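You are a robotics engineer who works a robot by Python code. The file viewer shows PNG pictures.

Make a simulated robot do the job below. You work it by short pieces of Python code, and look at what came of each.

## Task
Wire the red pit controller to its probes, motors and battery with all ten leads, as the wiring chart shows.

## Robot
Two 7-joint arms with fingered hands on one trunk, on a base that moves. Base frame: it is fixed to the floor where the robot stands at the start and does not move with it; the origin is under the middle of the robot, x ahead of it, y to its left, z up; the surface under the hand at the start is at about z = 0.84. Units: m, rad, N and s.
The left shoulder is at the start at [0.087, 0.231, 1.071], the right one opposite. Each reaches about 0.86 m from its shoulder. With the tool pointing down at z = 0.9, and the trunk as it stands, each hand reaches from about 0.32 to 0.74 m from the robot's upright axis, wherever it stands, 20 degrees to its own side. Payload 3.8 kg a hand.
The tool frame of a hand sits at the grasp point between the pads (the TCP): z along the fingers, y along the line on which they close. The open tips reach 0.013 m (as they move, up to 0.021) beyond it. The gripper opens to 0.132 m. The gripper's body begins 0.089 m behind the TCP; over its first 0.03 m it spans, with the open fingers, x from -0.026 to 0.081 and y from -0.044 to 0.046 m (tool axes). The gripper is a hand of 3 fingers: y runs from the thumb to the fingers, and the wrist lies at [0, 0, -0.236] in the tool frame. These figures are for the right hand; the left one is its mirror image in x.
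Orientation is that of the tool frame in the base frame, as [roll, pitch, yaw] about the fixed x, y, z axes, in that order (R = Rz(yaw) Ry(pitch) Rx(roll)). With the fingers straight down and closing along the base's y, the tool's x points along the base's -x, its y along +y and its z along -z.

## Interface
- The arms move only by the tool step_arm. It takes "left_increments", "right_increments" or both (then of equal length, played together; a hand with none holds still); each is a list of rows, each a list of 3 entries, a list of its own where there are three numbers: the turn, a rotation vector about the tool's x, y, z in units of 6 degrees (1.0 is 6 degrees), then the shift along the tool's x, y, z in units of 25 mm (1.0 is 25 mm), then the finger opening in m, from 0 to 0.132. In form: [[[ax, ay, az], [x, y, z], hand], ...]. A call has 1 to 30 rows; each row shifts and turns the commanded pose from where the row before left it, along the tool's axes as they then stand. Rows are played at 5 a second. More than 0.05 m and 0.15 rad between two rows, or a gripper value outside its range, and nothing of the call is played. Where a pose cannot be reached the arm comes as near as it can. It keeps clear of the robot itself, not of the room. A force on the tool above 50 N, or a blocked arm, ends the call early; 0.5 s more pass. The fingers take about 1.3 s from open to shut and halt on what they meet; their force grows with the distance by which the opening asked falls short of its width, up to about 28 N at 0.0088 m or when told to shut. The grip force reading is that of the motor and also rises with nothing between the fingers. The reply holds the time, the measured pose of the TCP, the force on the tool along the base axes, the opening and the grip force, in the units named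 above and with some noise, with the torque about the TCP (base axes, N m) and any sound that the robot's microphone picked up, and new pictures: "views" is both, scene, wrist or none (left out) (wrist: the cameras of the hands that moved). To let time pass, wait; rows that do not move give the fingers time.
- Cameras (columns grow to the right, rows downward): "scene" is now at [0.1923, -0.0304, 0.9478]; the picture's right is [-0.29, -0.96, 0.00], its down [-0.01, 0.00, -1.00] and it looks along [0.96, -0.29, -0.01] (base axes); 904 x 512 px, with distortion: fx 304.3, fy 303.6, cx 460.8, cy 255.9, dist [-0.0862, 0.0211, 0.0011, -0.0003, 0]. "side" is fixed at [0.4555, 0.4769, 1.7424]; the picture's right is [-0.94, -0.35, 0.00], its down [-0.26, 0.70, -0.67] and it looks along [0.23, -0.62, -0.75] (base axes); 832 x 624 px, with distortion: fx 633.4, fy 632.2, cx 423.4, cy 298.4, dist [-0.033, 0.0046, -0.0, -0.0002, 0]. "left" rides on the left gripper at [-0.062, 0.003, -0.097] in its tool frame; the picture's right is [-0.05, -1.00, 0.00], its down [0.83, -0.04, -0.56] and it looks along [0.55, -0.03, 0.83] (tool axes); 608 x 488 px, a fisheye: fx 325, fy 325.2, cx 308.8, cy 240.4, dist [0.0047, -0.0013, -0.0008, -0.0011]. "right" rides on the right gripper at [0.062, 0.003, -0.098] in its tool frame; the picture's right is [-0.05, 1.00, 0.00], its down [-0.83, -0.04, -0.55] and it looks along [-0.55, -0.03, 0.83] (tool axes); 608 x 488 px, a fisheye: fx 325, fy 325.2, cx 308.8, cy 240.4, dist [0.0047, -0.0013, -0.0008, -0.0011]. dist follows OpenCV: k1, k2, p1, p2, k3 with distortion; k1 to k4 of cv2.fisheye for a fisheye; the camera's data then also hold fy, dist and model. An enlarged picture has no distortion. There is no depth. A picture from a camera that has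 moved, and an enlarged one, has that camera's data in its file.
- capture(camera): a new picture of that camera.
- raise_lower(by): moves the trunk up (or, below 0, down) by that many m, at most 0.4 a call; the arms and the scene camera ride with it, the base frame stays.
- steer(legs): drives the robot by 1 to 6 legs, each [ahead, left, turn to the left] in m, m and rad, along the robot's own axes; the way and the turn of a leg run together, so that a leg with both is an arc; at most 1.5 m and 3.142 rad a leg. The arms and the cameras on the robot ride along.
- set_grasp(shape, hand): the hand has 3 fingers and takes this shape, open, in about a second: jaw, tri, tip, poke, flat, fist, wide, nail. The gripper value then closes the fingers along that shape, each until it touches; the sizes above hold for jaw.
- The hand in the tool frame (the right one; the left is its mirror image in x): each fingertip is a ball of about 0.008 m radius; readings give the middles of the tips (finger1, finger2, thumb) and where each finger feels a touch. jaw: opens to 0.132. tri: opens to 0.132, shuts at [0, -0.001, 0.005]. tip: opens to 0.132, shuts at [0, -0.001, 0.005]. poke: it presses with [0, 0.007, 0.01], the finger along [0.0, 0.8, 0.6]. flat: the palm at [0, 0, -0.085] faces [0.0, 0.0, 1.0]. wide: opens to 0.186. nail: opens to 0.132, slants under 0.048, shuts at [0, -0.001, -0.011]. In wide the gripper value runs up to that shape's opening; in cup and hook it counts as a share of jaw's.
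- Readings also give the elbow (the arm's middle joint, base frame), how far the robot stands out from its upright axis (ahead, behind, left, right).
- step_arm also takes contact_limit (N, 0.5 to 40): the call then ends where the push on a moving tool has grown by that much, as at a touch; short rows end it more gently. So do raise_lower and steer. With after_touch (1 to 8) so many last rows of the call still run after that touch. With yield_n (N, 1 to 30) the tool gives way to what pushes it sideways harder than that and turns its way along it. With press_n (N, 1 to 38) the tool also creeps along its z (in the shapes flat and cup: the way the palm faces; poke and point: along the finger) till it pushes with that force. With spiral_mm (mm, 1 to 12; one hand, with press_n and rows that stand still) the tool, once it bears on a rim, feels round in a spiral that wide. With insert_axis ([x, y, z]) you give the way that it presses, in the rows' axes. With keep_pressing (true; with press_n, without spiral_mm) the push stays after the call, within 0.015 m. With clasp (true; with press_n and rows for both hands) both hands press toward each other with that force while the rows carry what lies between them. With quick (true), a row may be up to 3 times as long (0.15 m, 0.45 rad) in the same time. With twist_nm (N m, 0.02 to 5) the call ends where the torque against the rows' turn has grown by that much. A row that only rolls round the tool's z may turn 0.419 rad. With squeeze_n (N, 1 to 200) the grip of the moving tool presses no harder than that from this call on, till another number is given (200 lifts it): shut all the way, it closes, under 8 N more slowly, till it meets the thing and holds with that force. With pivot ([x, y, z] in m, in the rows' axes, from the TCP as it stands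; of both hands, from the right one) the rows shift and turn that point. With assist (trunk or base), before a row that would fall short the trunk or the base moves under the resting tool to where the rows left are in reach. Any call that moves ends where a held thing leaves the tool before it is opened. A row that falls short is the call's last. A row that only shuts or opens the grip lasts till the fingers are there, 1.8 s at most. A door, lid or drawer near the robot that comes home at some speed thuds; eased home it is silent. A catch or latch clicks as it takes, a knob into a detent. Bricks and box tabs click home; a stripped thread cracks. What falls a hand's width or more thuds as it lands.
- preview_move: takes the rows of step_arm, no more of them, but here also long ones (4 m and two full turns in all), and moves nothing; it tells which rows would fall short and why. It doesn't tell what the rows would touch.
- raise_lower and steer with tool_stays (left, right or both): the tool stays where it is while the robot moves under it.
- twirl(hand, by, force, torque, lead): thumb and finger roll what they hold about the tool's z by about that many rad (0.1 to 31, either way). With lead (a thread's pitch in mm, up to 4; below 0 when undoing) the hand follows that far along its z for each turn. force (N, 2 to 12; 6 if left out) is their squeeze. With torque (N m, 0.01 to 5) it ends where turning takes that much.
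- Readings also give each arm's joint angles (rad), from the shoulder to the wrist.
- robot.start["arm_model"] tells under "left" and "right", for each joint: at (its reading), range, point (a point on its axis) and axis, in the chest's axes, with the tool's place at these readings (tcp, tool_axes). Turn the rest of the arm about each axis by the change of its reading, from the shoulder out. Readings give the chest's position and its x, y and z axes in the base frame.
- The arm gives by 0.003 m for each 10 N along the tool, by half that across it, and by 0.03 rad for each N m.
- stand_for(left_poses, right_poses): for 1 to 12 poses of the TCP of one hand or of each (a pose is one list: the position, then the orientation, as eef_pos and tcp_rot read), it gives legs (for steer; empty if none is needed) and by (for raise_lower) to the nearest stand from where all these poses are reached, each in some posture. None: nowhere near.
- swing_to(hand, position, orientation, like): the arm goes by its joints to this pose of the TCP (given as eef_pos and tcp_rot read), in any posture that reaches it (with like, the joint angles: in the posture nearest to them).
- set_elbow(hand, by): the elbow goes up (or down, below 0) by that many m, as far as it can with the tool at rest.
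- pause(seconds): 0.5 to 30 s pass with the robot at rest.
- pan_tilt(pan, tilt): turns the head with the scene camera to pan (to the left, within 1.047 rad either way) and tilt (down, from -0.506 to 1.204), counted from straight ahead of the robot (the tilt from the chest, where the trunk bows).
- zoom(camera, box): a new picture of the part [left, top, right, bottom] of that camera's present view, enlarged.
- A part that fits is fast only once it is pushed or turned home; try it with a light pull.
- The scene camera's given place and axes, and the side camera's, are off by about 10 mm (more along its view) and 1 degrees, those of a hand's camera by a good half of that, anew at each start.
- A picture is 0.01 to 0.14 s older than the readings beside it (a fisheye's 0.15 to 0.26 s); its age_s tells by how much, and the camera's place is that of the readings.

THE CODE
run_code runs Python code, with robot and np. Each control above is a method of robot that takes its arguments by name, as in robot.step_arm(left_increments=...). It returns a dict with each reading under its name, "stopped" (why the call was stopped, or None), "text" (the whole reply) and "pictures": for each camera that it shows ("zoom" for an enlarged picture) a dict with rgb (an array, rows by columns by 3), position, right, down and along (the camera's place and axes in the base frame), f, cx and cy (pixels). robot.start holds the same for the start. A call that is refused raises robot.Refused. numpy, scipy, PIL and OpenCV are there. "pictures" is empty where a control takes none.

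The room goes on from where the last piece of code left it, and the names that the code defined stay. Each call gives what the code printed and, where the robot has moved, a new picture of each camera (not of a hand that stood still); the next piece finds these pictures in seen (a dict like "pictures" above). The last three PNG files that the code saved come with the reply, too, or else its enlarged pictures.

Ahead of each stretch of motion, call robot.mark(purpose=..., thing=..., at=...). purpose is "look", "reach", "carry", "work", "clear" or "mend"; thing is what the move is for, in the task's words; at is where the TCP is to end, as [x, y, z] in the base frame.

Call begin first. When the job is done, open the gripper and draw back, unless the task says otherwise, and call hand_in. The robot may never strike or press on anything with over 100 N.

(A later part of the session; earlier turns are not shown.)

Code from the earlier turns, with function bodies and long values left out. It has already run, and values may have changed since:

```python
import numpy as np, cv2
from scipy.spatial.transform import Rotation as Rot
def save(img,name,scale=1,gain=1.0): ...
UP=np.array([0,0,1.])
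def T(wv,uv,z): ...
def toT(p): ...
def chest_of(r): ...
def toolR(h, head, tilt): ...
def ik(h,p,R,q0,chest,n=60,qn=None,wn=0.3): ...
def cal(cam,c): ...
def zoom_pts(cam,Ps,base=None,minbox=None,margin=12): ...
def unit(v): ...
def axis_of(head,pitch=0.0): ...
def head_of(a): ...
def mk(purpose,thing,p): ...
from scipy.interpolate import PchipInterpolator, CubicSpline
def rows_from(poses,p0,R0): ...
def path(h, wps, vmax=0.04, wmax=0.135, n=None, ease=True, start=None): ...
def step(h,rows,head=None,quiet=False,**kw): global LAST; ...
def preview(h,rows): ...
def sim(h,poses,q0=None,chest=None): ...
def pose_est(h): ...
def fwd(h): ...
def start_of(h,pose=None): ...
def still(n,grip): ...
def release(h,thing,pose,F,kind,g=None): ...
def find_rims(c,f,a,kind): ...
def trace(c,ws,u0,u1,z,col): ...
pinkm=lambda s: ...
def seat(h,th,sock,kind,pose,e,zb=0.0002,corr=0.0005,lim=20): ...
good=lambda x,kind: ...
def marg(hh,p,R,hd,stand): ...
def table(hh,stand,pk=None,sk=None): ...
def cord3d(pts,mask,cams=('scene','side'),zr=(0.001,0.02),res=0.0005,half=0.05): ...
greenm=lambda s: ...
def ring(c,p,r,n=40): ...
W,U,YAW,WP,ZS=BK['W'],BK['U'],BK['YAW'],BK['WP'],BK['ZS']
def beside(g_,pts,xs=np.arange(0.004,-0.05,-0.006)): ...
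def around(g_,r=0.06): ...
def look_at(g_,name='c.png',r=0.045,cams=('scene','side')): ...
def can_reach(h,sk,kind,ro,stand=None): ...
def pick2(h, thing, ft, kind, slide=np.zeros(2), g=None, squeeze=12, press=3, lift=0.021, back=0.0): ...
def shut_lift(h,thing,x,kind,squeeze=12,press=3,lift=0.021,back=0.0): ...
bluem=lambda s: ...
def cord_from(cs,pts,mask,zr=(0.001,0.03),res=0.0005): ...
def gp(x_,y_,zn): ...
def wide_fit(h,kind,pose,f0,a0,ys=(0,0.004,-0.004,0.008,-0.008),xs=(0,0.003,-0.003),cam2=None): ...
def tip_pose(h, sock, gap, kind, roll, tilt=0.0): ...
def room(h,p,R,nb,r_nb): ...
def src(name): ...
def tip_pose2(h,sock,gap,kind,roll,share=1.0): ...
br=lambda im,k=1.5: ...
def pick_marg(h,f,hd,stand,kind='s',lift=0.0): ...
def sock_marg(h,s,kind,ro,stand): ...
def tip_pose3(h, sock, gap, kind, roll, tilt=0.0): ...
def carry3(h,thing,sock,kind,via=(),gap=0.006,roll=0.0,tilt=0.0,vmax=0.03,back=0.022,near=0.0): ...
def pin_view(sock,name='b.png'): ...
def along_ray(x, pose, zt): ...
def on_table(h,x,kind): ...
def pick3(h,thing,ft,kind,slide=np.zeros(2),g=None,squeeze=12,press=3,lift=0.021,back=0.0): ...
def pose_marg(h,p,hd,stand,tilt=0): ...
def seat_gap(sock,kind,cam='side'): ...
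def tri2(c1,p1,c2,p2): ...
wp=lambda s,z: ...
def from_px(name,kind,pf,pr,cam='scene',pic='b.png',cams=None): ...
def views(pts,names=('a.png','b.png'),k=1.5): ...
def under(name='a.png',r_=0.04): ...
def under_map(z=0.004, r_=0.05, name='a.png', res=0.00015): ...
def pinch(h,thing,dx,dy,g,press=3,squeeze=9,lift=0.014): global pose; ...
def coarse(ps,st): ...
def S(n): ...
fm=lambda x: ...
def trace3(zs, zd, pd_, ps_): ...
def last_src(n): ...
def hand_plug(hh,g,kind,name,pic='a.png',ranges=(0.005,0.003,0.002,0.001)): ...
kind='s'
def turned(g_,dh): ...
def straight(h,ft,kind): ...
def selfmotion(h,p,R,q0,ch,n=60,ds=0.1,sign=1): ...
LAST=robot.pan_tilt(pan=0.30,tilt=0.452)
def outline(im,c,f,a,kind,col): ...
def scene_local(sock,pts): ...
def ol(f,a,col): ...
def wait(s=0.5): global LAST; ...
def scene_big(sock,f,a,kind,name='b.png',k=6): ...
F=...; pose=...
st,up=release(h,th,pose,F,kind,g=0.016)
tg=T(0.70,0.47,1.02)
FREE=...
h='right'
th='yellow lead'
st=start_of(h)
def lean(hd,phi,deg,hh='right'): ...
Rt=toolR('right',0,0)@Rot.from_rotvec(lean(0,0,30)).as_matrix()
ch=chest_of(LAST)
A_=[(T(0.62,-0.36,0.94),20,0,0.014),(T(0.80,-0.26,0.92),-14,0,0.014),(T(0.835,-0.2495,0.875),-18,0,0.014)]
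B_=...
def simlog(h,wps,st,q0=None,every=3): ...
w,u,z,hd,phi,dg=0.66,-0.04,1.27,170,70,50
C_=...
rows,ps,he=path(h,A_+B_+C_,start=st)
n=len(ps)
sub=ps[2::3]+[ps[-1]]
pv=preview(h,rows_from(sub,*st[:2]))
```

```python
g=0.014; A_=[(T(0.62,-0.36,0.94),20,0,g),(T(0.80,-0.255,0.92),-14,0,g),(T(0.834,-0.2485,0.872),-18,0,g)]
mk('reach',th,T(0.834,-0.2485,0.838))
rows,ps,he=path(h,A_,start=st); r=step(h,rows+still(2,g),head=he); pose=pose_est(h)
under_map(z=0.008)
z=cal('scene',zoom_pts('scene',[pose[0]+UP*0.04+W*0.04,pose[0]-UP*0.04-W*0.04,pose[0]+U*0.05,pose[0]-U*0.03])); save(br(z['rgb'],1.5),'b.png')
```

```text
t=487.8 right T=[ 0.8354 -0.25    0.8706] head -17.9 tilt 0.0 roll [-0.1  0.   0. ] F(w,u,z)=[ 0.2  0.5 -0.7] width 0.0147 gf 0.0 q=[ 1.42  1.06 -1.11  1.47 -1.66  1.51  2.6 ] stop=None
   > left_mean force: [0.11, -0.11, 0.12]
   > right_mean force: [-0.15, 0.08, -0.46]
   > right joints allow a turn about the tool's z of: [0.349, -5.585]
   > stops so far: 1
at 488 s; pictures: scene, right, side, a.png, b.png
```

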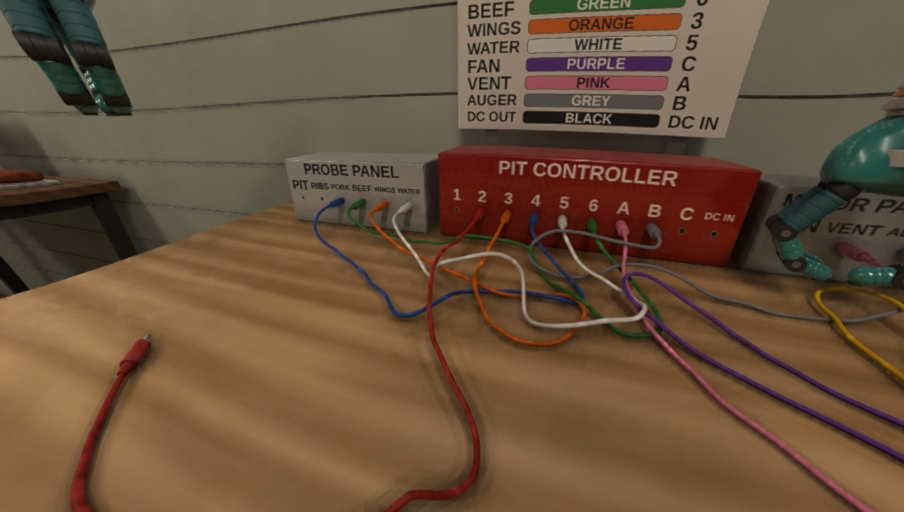

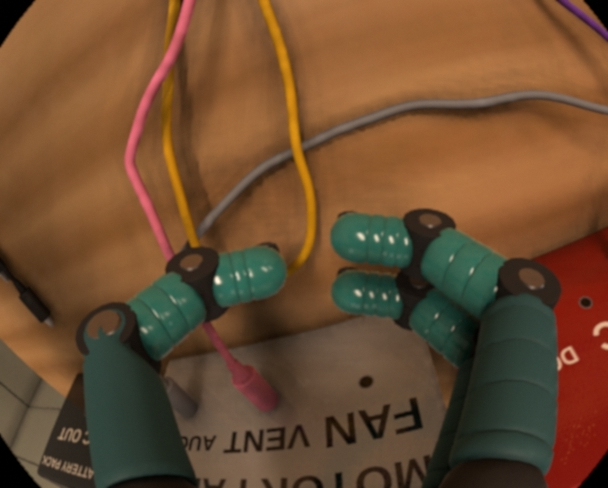

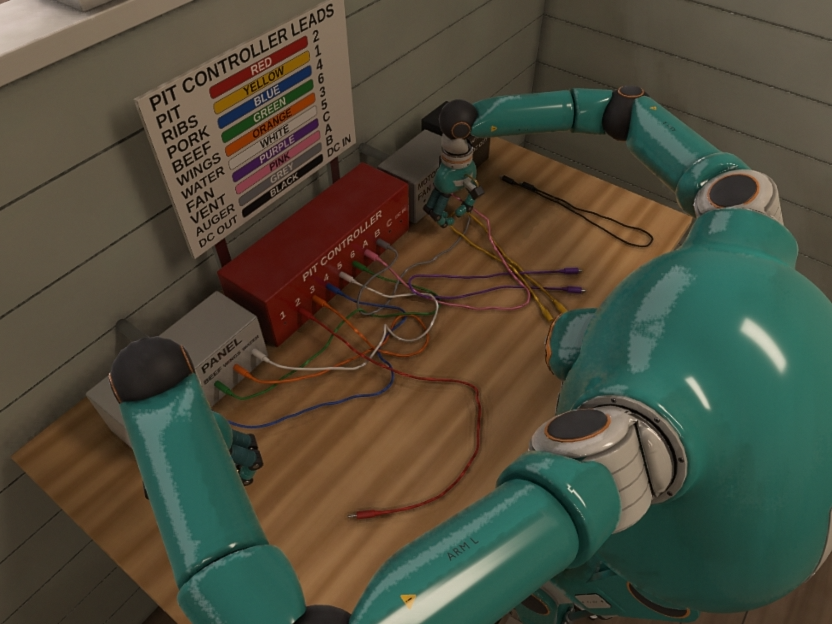

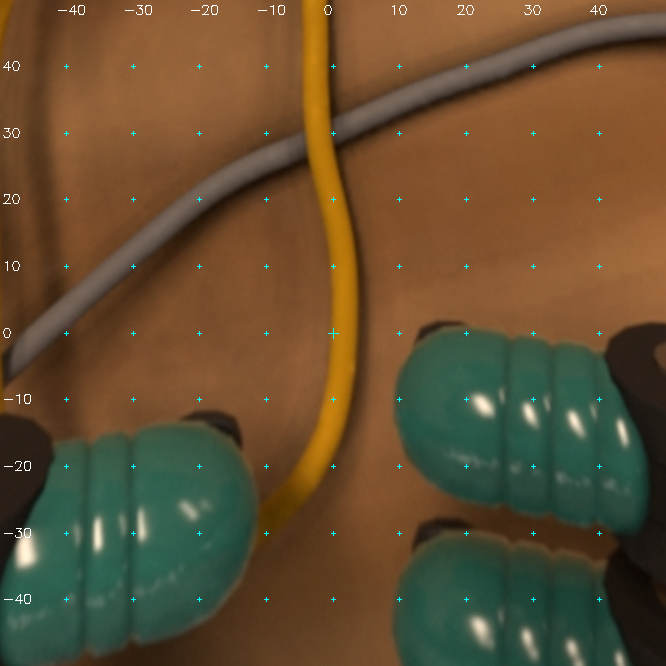

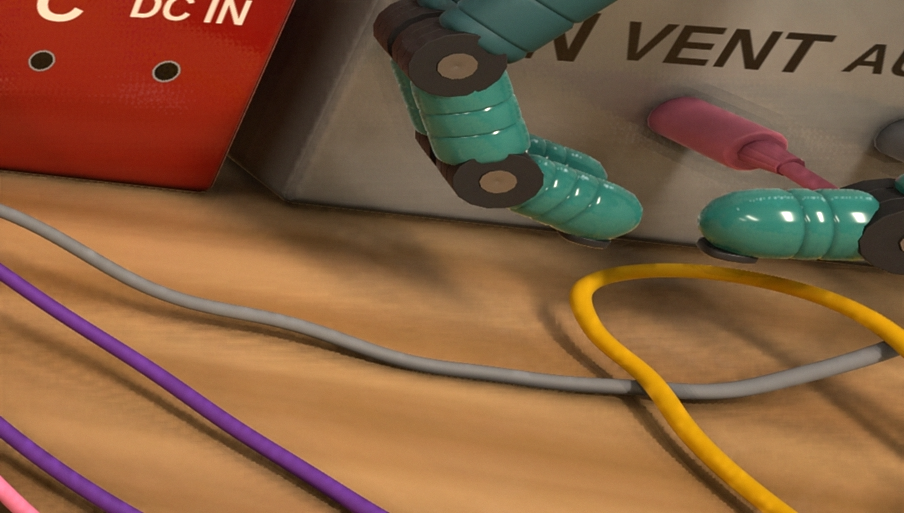

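```python
ok=pinch(h,th,-0.002,0.0025,g); print(ok)
```

```text
down [ 0.837  -0.2478  0.8368] [0.4, -0.8, 3.9] [[0.0126, 0.0156, -0.0026], [-0.0118, 0.0149, -0.0027], [0.0011, -0.016, -0.0026]] None
up [ 0.8361 -0.2488  0.8517] [0.2, 0.0, -0.3] 0.0 8.7
True
at 492 s; pictures: scene, right, side, a.png, b.png
```

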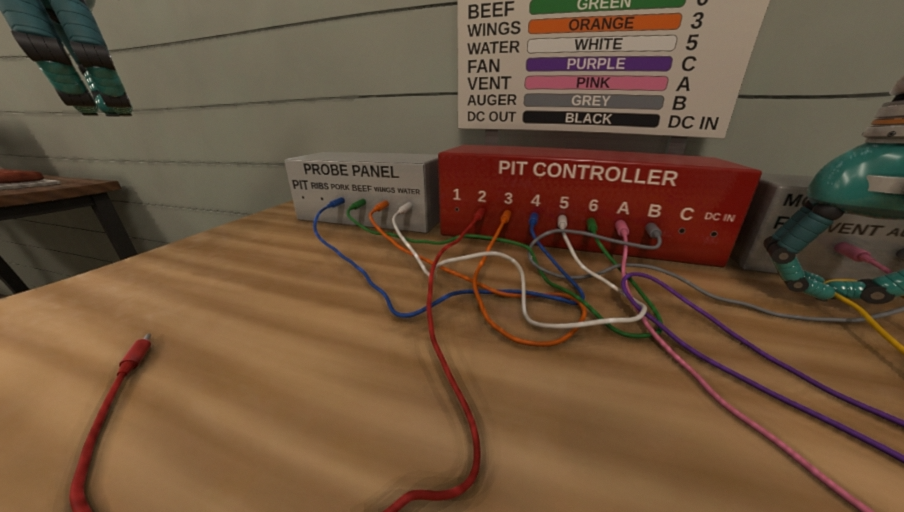

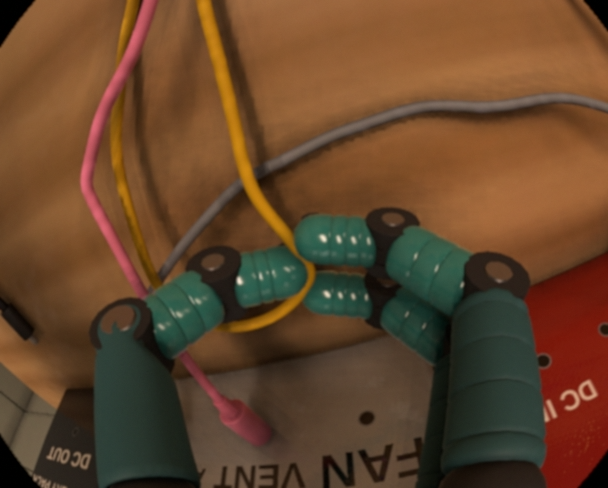

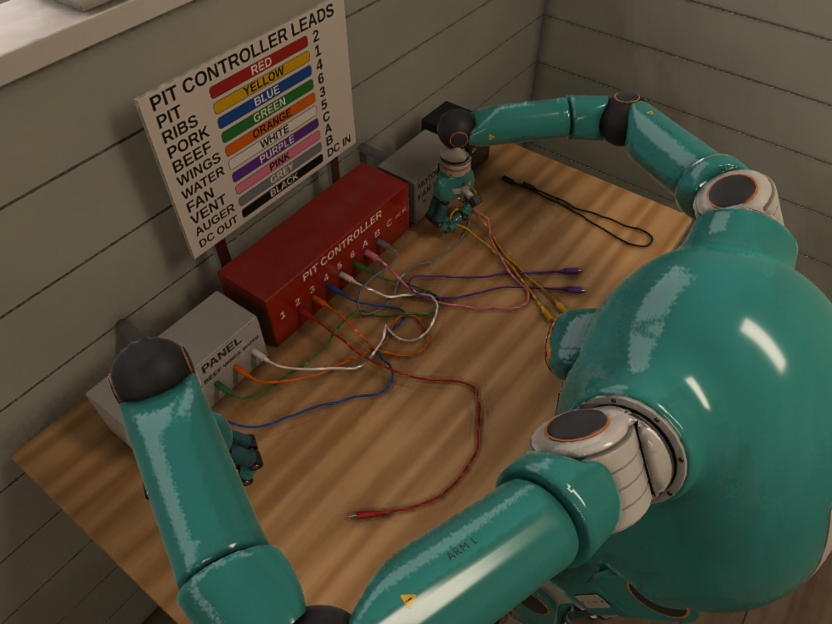

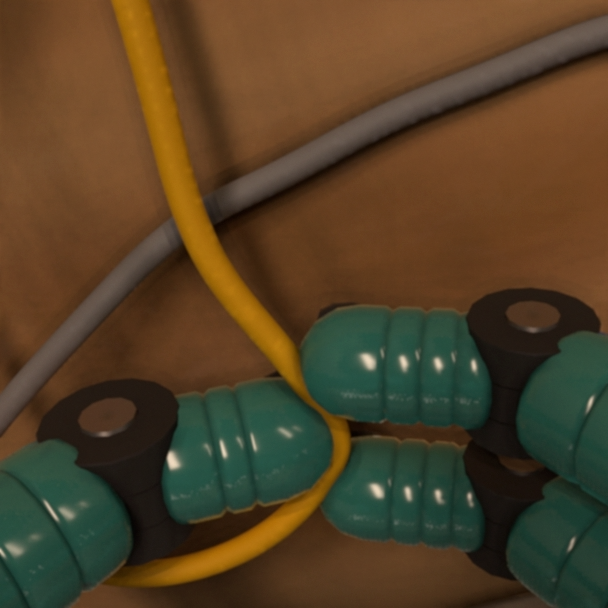

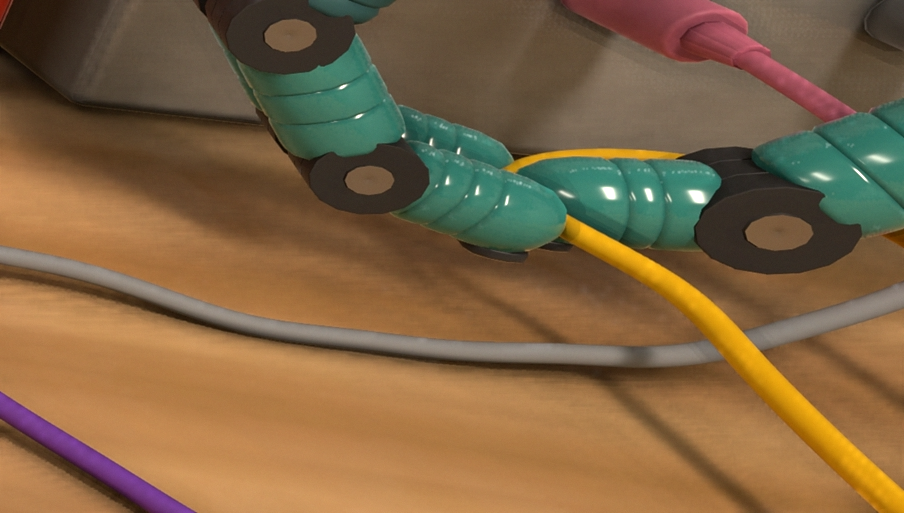

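```python
tg=T(0.86,-0.24,0.99); mk('work','yellow lead, drawing it out of the other cords',tg)
rows,ps,he=path(h,[(T(0.838,-0.235,0.90),-18,0,0.0),(T(0.845,-0.233,0.955),-17,4,0.0),(tg,-15,10,0.0)],start=start_of(h),vmax=0.025); print(sim(h,ps)[1:])
r=step(h,rows,head=he,contact_limit=2.5); pose=pose_est(h)
z=cal('side',zoom_pts('side',[T(0.52,-0.08,0.84),T(0.9,-0.08,0.89),T(0.52,-0.33,0.84),T(0.9,-0.33,1.0)])); save(cv2.resize(br(z['rgb'],1.4),None,fx=1.3,fy=1.3),'b.png')
```

```text
(np.float64(0.0), np.float64(0.36))
t=498.0 right T=[ 0.8605 -0.2392  0.9902] head -15.3 tilt 9.9 roll [ 0.1  0.  -0. ] F(w,u,z)=[-0.3  0.2  0. ] width 0.0000 gf 9.1 q=[ 1.6   1.1  -1.05  1.54 -1.69  1.63  2.62] stop=None
   > right joints allow a turn about the tool's z of: [0.349, -5.585]
   > stops so far: 1
at 498 s; pictures: scene, right, side, b.png
```

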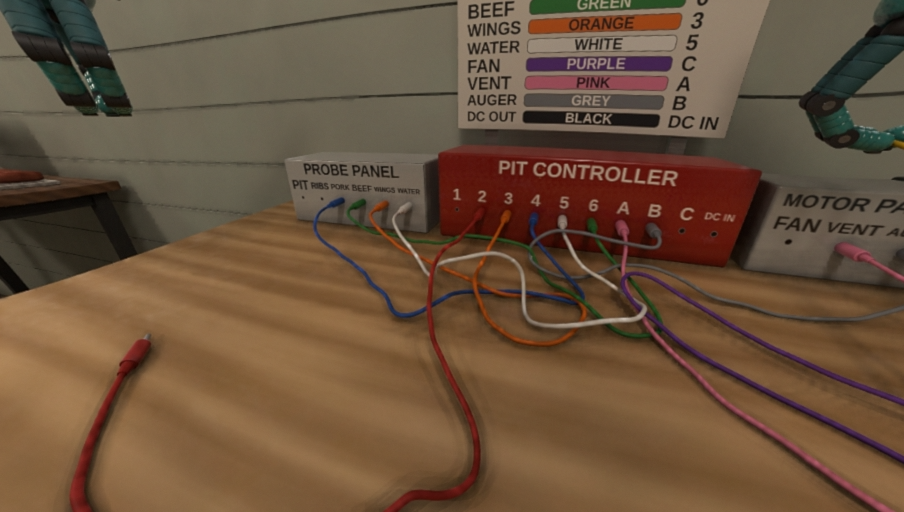

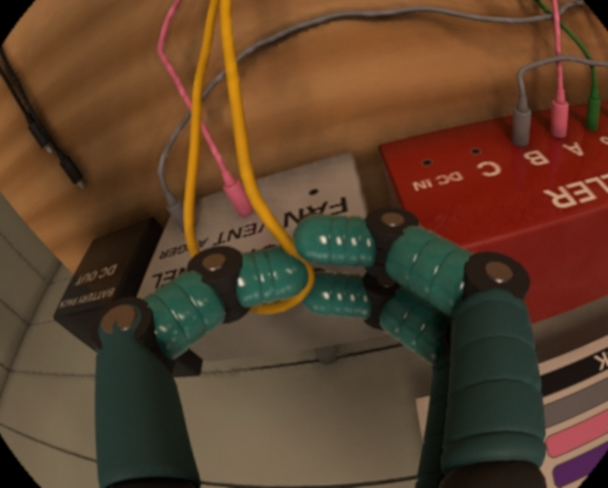

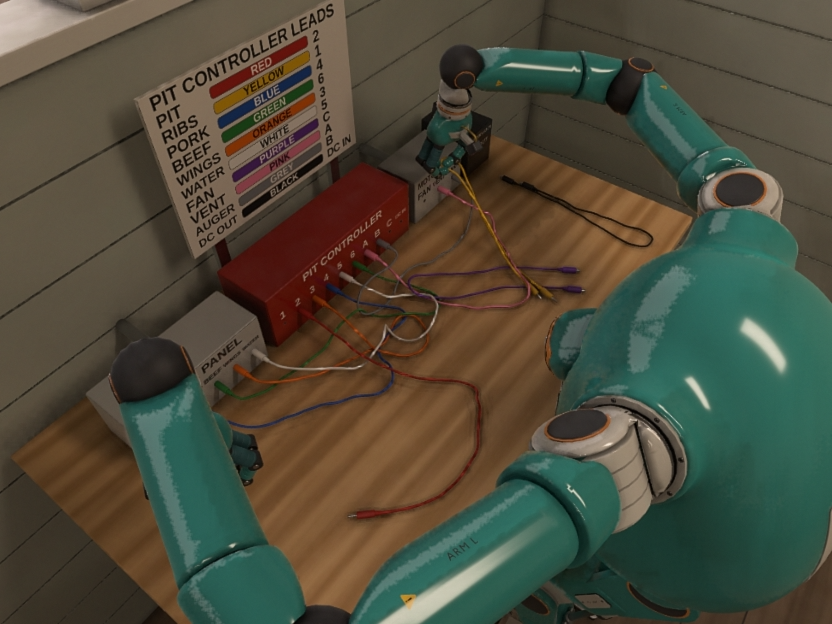

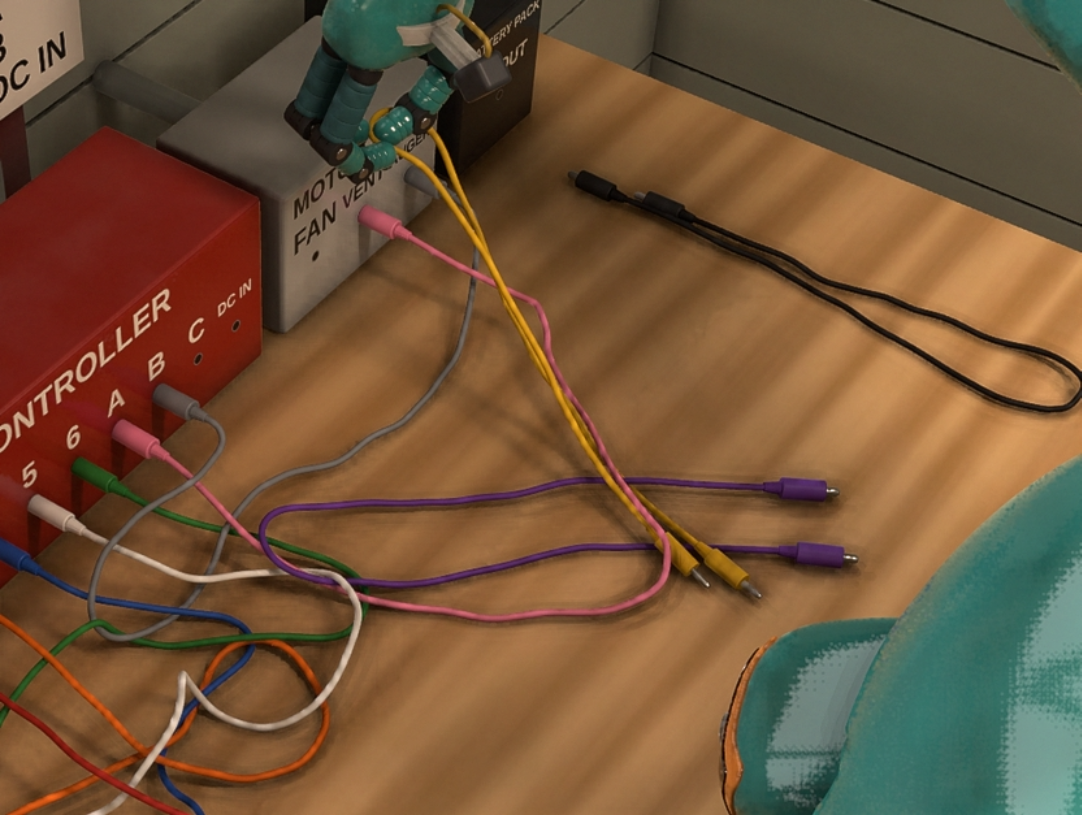

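```python
tg=T(0.855,-0.232,1.115); mk('work','yellow lead, drawing it out of the other cords',tg)
rows,ps,he=path(h,[(tg,-10,24,0.0)],start=start_of(h),vmax=0.025); print(sim(h,ps)[1:])
r=step(h,rows,head=he,contact_limit=2.5); pose=pose_est(h)
z=cal('side',zoom_pts('side',[T(0.52,-0.08,0.84),T(0.9,-0.08,0.89),T(0.52,-0.33,0.84),T(0.9,-0.33,1.0)])); save(cv2.resize(br(z['rgb'],1.4),None,fx=1.3,fy=1.3),'b.png')
```

```text
(np.float64(0.0), np.float64(0.36))
t=503.5 right T=[ 0.8557 -0.2338  1.1137] head -9.7 tilt 23.8 roll [ 0.2  0.  -0.1] F(w,u,z)=[ 0.5  0.  -0.7] width 0.0000 gf 8.1 q=[ 1.75  1.2  -0.96  1.71 -1.73  1.7   2.61] stop=None
   > right joints allow a turn about the tool's z of: [0.349, -5.585]
   > stops so far: 1
at 504 s; pictures: scene, right, side, b.png
```

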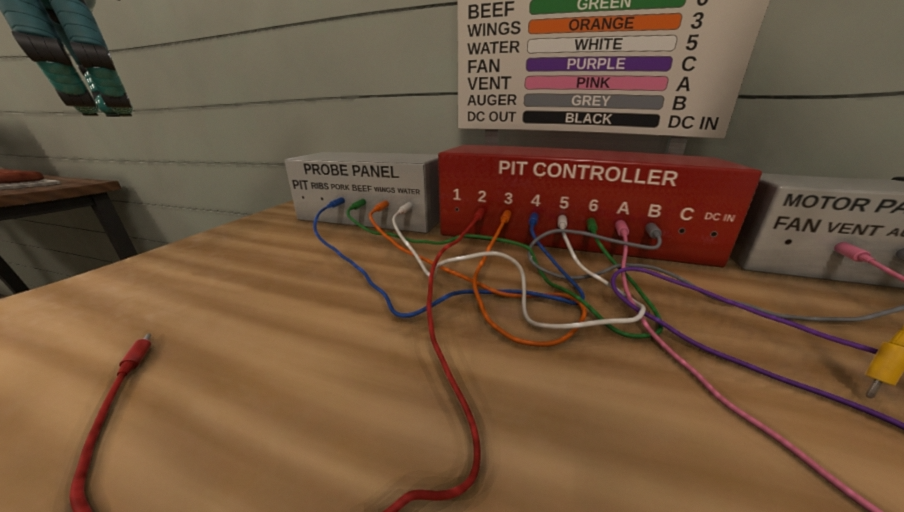

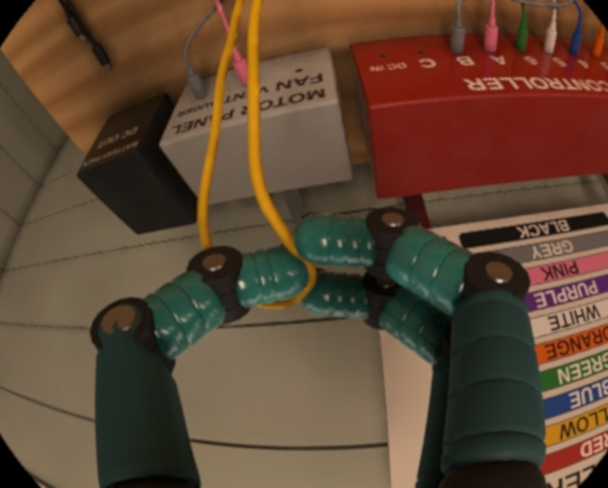

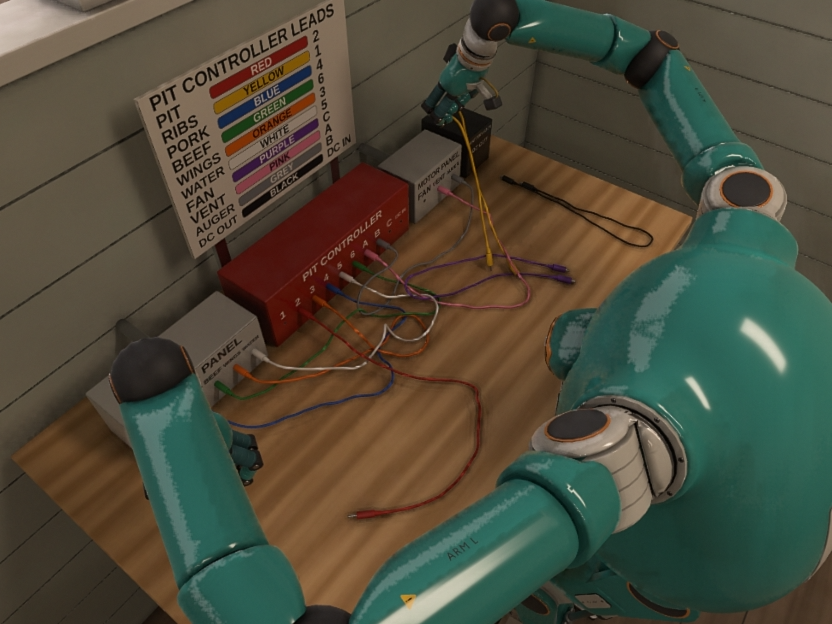

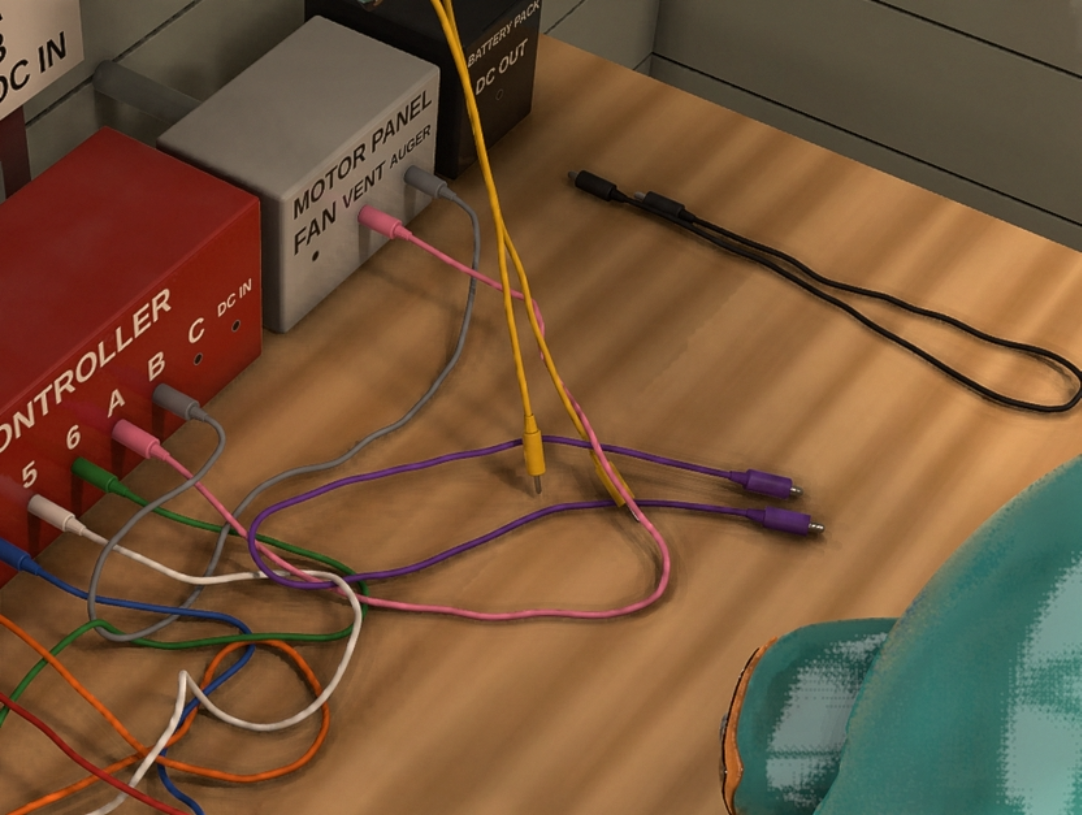

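```python
tg=T(0.77,-0.19,1.28); mk('work','yellow lead, lifting it clear of the other cords',tg)
st=start_of(h)
rows,ps,he=path(h,[(T(0.81,-0.21,1.19),0,0,0.0,lean(0,0,34)),(tg,25,0,0.0,lean(25,15,44))],start=(st[0],st[1],st[2],0.0,Rot.from_matrix(toolR(h,st[2],0).T@st[1]).as_rotvec()),vmax=0.025); pv=preview(h,rows); print(len(rows),pv.split('\n')[0][:200],sim(h,ps)[1:])
if pv.startswith('every'):
    r=step(h,rows+still(2,0),head=he); pose=pose_est(h)
    z=cal('side',zoom_pts('side',[T(0.52,-0.08,0.84),T(0.9,-0.08,0.89),T(0.52,-0.33,0.84),T(0.9,-0.33,1.0)])); save(cv2.resize(br(z['rgb'],1.4),None,fx=1.3,fy=1.3),'b.png')
```

```text
9 every row is in reach (np.float64(0.0), np.float64(0.32))
t=505.9 right T=[ 0.7676 -0.1899  1.2789] head 22.2 tilt 43.9 roll [ 5.   0.2 -4.8] F(w,u,z)=[ 0.8 -0.1 -0.5] width 0.0000 gf 9.2 q=[ 1.92  1.41 -0.7   1.99 -1.54  1.64  2.23] stop=None
   > left_mean force: [0.22, -0.04, 0.42]
   > right_mean force: [0.09, -0.29, -0.24]
   > right joints allow a turn about the tool's z of: [0.698, -5.236]
   > stops so far: 1
at 506 s; pictures: scene, right, side, b.png
```

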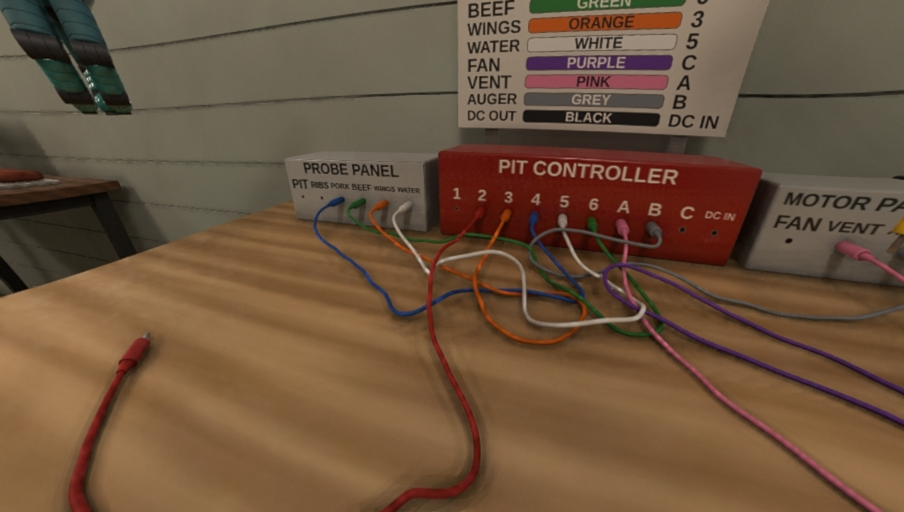

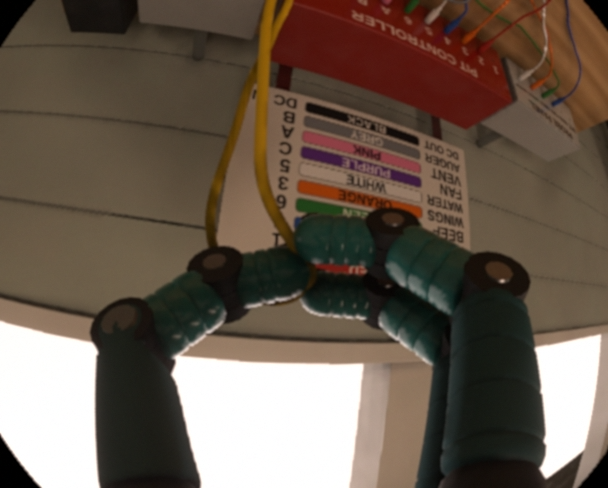

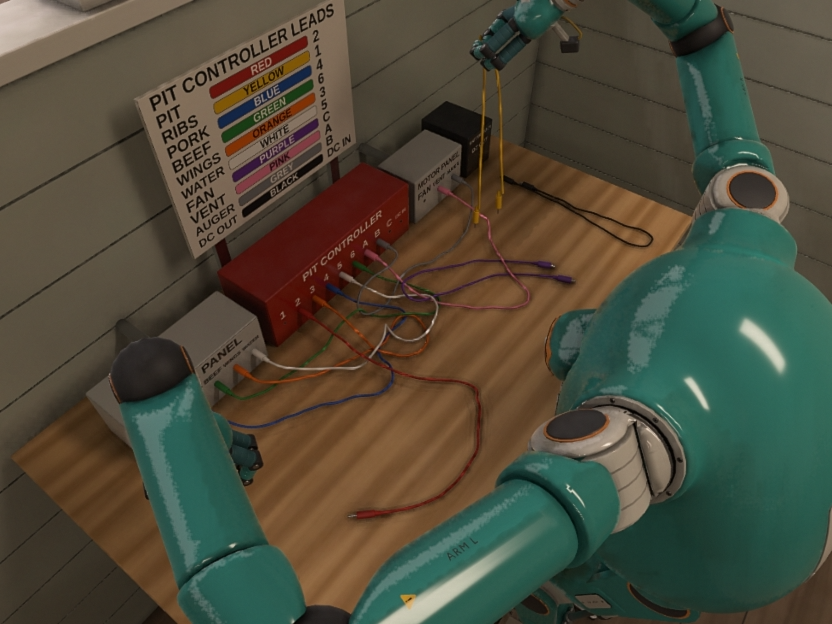

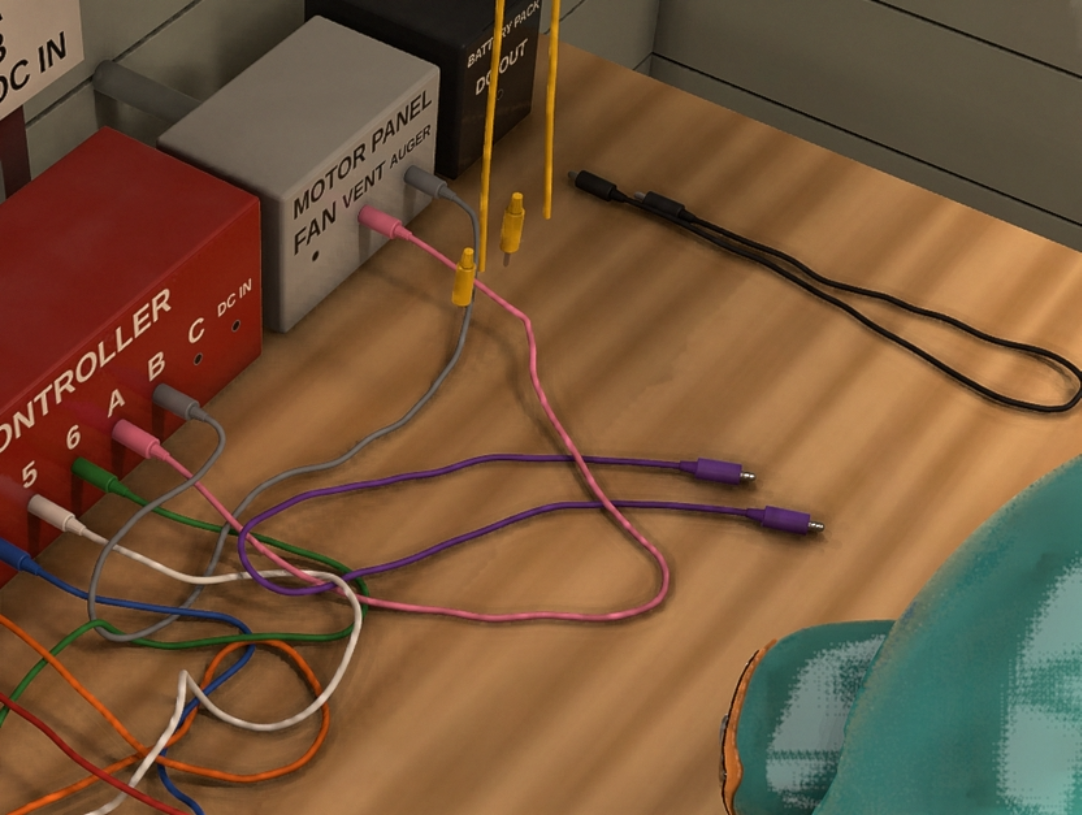

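```python
def st_lean(h,hd):
    p,R=pose_est(h); rv=Rot.from_rotvec
    # heading = twist about the vertical that leaves a pure lean
    z=R[:,2]; ax=np.cross(-UP,z); an=np.arctan2(np.linalg.norm(ax),-z[2]); R0=rv(-unit(ax)*an).as_matrix()@R if an>1e-4 else R
    h0=head_of(R0@fwd(h))[0]; h0+=360*np.round((hd-h0)/360); return p,R,h0,0.0,Rot.from_matrix(toolR(h,h0,0).T@R).as_rotvec()
def path_lean(h,st,wps,vmax=0.025,wmax=0.11,grip=0.0):
    # wps: (p, heading, lean direction, lean angle); the lean is kept in table axes
    z=st[1][:,2]; an=np.degrees(np.arccos(np.clip(-z[2],-1,1))); l0=an*unit(toT(z)[:2]+1e-9)
    K=np.array([np.r_[toT(st[0]),st[2],l0]]+[np.r_[toT(p),hd,dg*np.cos(np.radians(ph)),dg*np.sin(np.radians(ph))] for p,hd,ph,dg in wps])
    cost=lambda V: np.maximum(np.maximum(np.linalg.norm(np.diff(V[:,:3],axis=0),axis=1)/vmax,np.radians(np.linalg.norm(np.diff(V[:,3:],axis=0),axis=1))/wmax),1e-5)
    s=np.r_[0,np.cumsum(cost(K))]; sp=PchipInterpolator(s,K); ss=np.linspace(0,s[-1],600); cum=np.r_[0,np.cumsum(cost(sp(ss)))]; N=int(np.ceil(cum[-1]+2))
    wt=np.ones(N); wt[0]=0.35; wt[1]=0.75; wt[-1]=0.3; wt[-2]=0.7; out=[]
    for v in sp(np.interp(np.cumsum(wt)/wt.sum()*cum[-1],cum,ss)):
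        out.append((T(*v[:3]),Rot.from_rotvec(np.cross(W*v[4]+U*v[5],UP)*np.pi/180).as_matrix()@toolR(h,v[3],0),grip))
    return rows_from(out,st[0],st[1]),out
st=st_lean(h,25); print(st[2])
go_=[(T(0.70,-0.11,1.27),110,45,46),(T(0.625,-0.04,1.24),200,70,48)]
lay=[(T(0.62,-0.04,1.19),200,70,45),(T(0.65,0.02,1.12),205,70,36),(T(0.655,0.14,1.01),210,70,18),(T(0.655,0.26,0.87),215,70,0)]
rows,ps=path_lean(h,st,go_+lay); sub=ps[1::2]+[ps[-1]]; print(len(ps),sim(h,ps),preview(h,rows_from(sub,*st[:2])).split('\n')[0][:300])
rows,ps=path_lean(h,st,go_,wmax=0.125); pv=preview(h,rows); print(len(rows),pv.split('\n')[0][:300])
```

```text
24.941198559280263
51 (array([ 2.0001, -0.1238, -1.5137,  0.9828, -1.4124,  1.3566, -0.6871]), np.float64(0.0), np.float64(0.16)) every row is in reach
28 every row is in reach
at 509 s; pictures: scene, side
```

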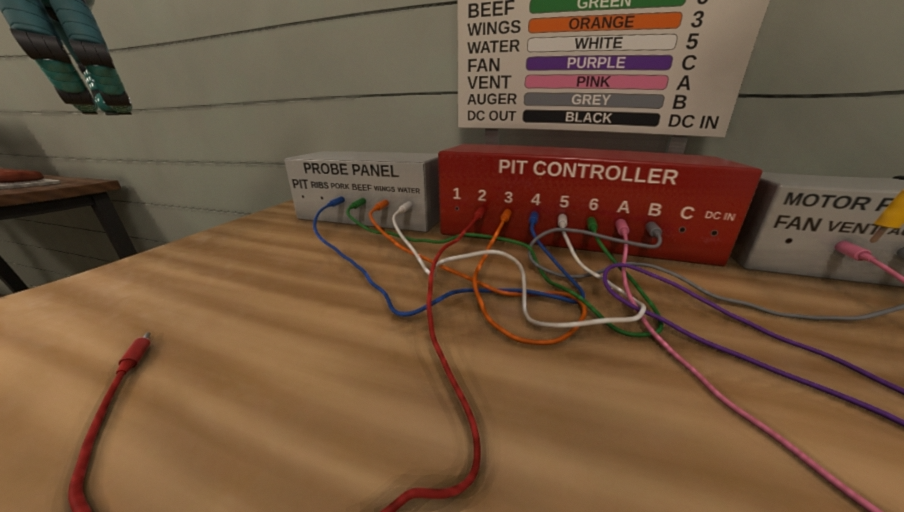

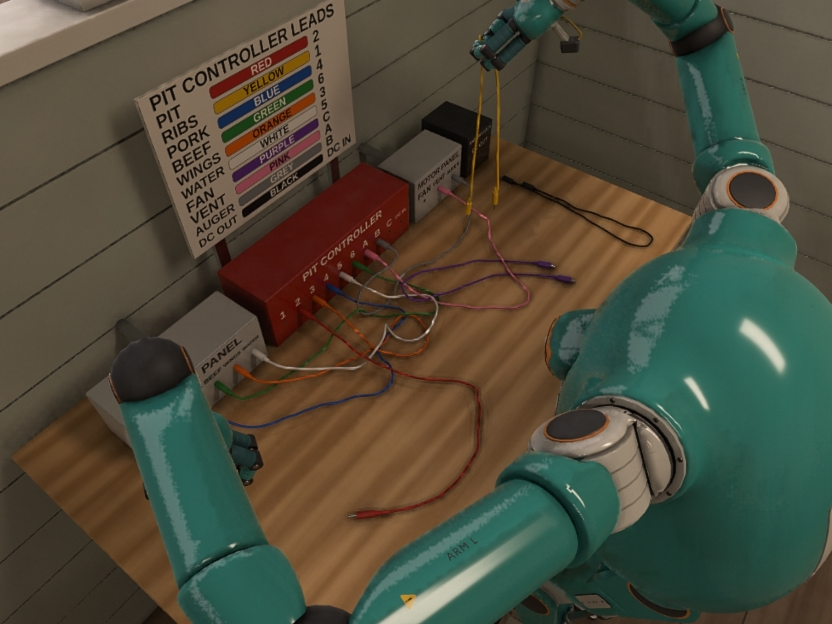

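```python
go_=[(T(0.70,-0.11,1.275),110,45,46),(T(0.625,-0.04,1.25),200,70,48)]
rows,ps=path_lean(h,st,go_,wmax=0.125); pv=preview(h,rows); print(len(rows),pv.split('\n')[0][:300])
if pv.startswith('every'):
    mk('carry','yellow lead to the clear lane',go_[-1][0]); r=step(h,rows,head=200); pose=pose_est(h)
    views([T(0.55,-0.12,0.84),T(0.72,-0.12,1.0),T(0.55,0.05,0.84),T(0.72,0.05,1.0)],k=1.4)
```

```text
28 every row is in reach
t=517.8 right T=[ 0.6261 -0.0389  1.2531] head 211.5 tilt -41.2 roll [27.2 -5.3 21.6] F(w,u,z)=[-0.4 -0.4 -0.1] width 0.0000 gf 8.8 q=[ 1.64  1.15 -0.29  2.2  -1.2   1.44 -0.3 ] stop=None
   > right joints allow a turn about the tool's z of: [3.491, -2.793]
   > stops so far: 1
at 519 s; pictures: scene, right, side, a.png, b.png
```

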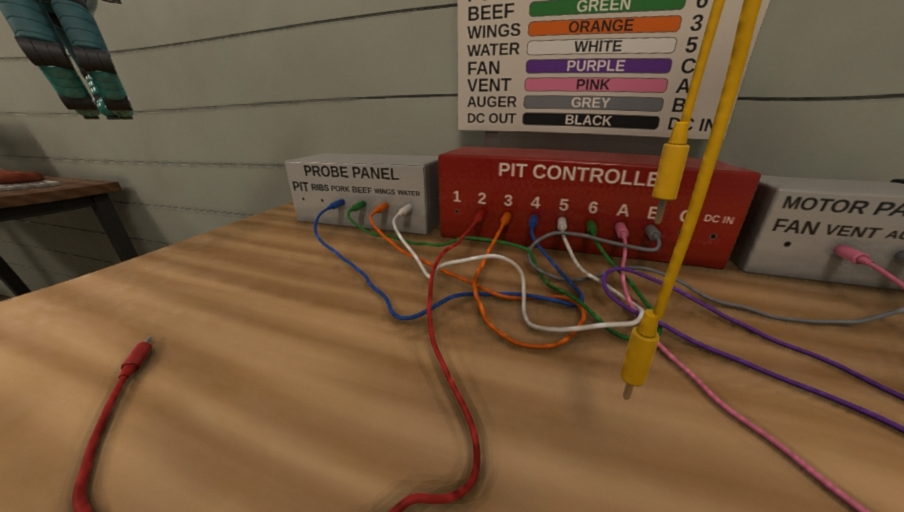

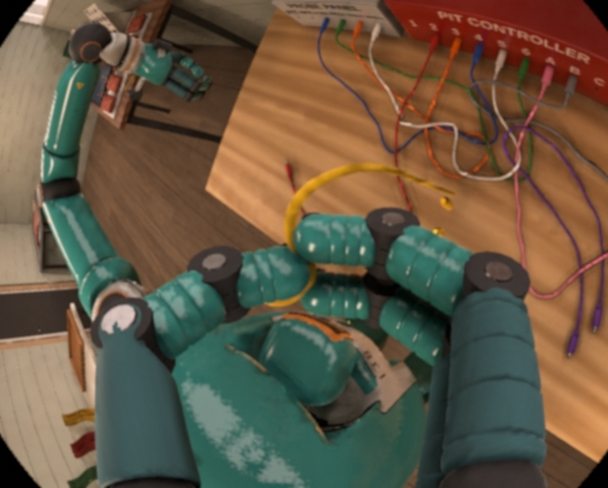

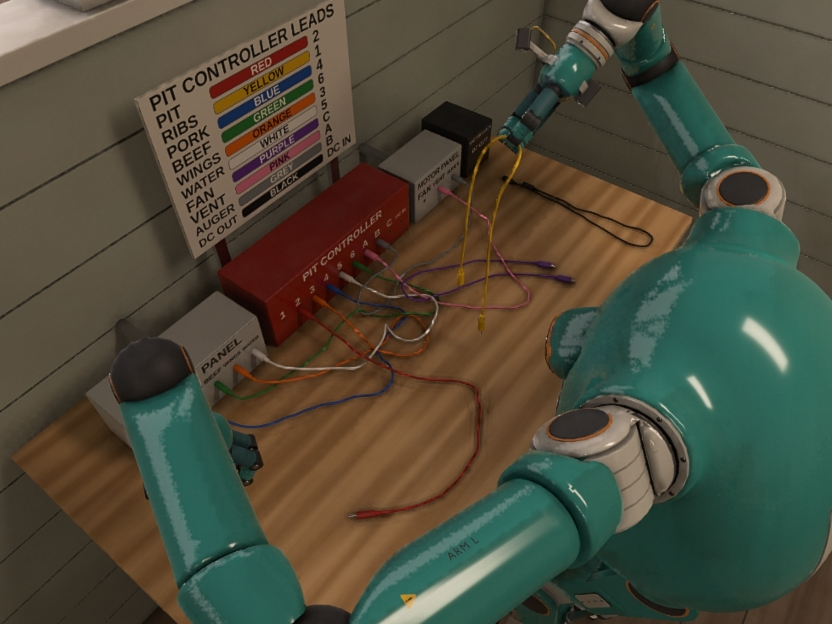

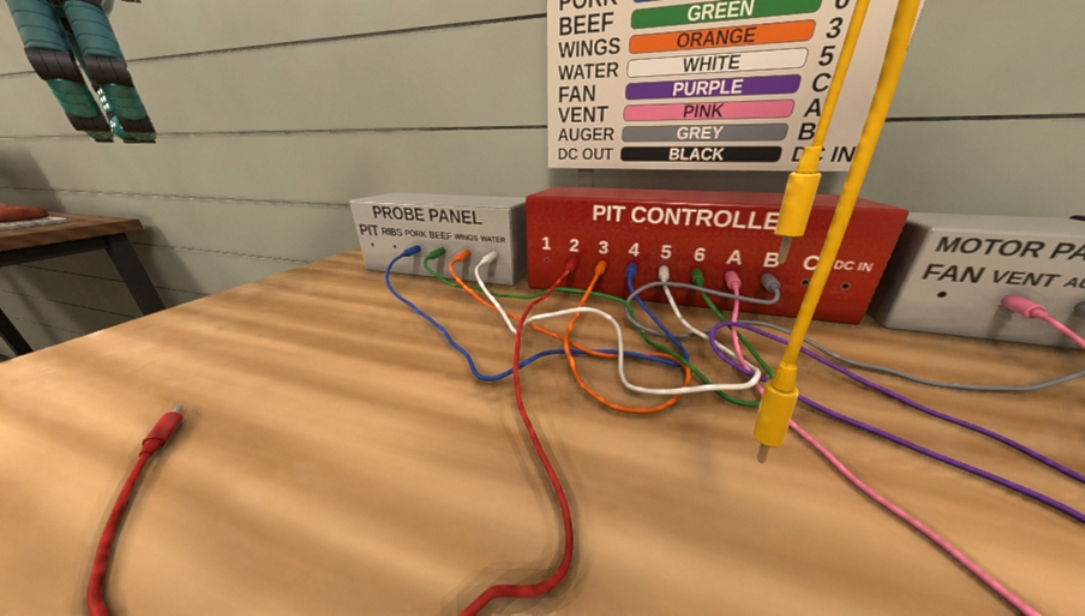

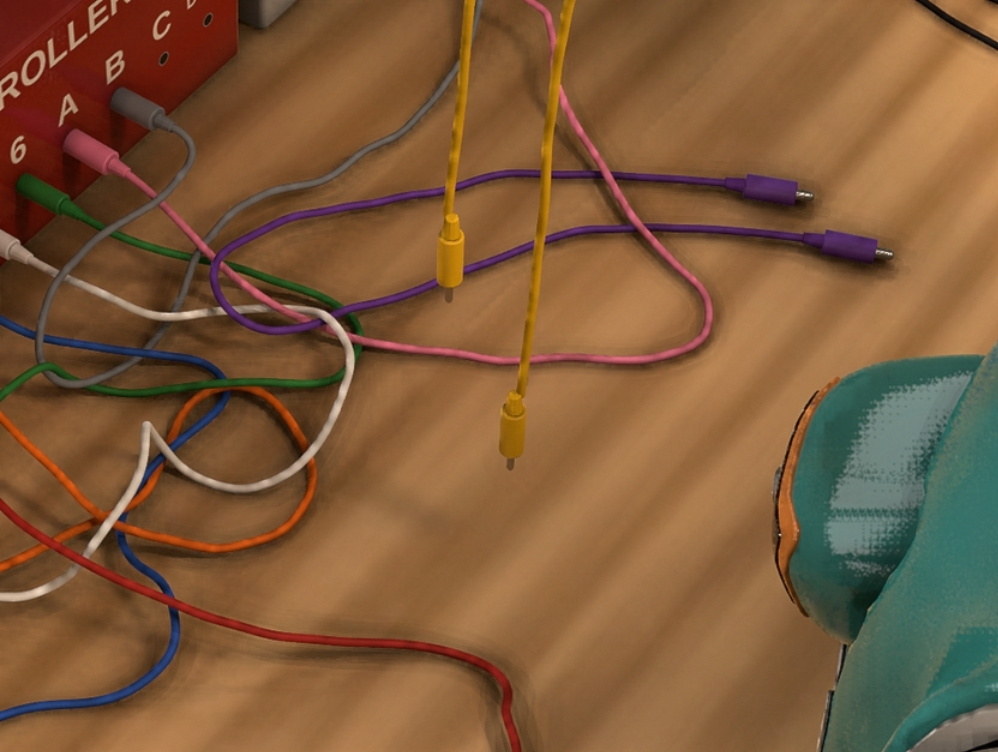

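```python
cs=cal('scene',seen['scene']); cd=cal('side',seen['side'])
for a,b in [((627,398),(481,333)),((659,221),(460,288))]:
    r_=tri2(cs,np.array(a,float),cd,np.array(b,float)); print(r_ if not isinstance(r_,tuple) else (toT(r_[0]),r_[1:]))
print(toT(pose[0]))
for f,hd in [((0.60,-0.05),-90),((0.58,-0.05),-90),((0.62,-0.06),-100),((0.65,0.01),-90),((0.6,-0.05),-120),((0.6,-0.05),-60)]:
    print(f,hd,pick_marg('left',T(*f,0.8454),hd,(0.289,0.017,0),'s'))
stL=start_of('left')
for f,hd in [((0.60,-0.05),-90),((0.57,-0.05),-90),((0.57,0.0),-90)]:
    pg=T(f[0],f[1]+0.022,0.838); rows,ps=path('left',[(T(0.68,0.2,0.98),-60,0,0.022),(pg+UP*0.03,hd,0,0.022),(pg,hd,0,0.022)],start=stL)[:2]; print(f,preview('left',rows).split('\n')[0][:260])
```

```text
(array([ 0.6148, -0.0126,  0.8947]), (np.float64(0.0020559057122590337),))
(array([ 0.6686, -0.0211,  0.9672]), (np.float64(0.0009969319213863688),))
[ 0.6266 -0.0389  1.2527]
(0.6, -0.05) -90 0.54
(0.58, -0.05) -90 0.49
(0.62, -0.06) -100 0.64
(0.65, 0.01) -90 0.53
(0.6, -0.05) -120 0.58
(0.6, -0.05) -60 0.52
(0.6, -0.05) every row is in reach
(0.57, -0.05) every row is in reach
(0.57, 0.0) every row is in reach
at 522 s; pictures: scene, side
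```

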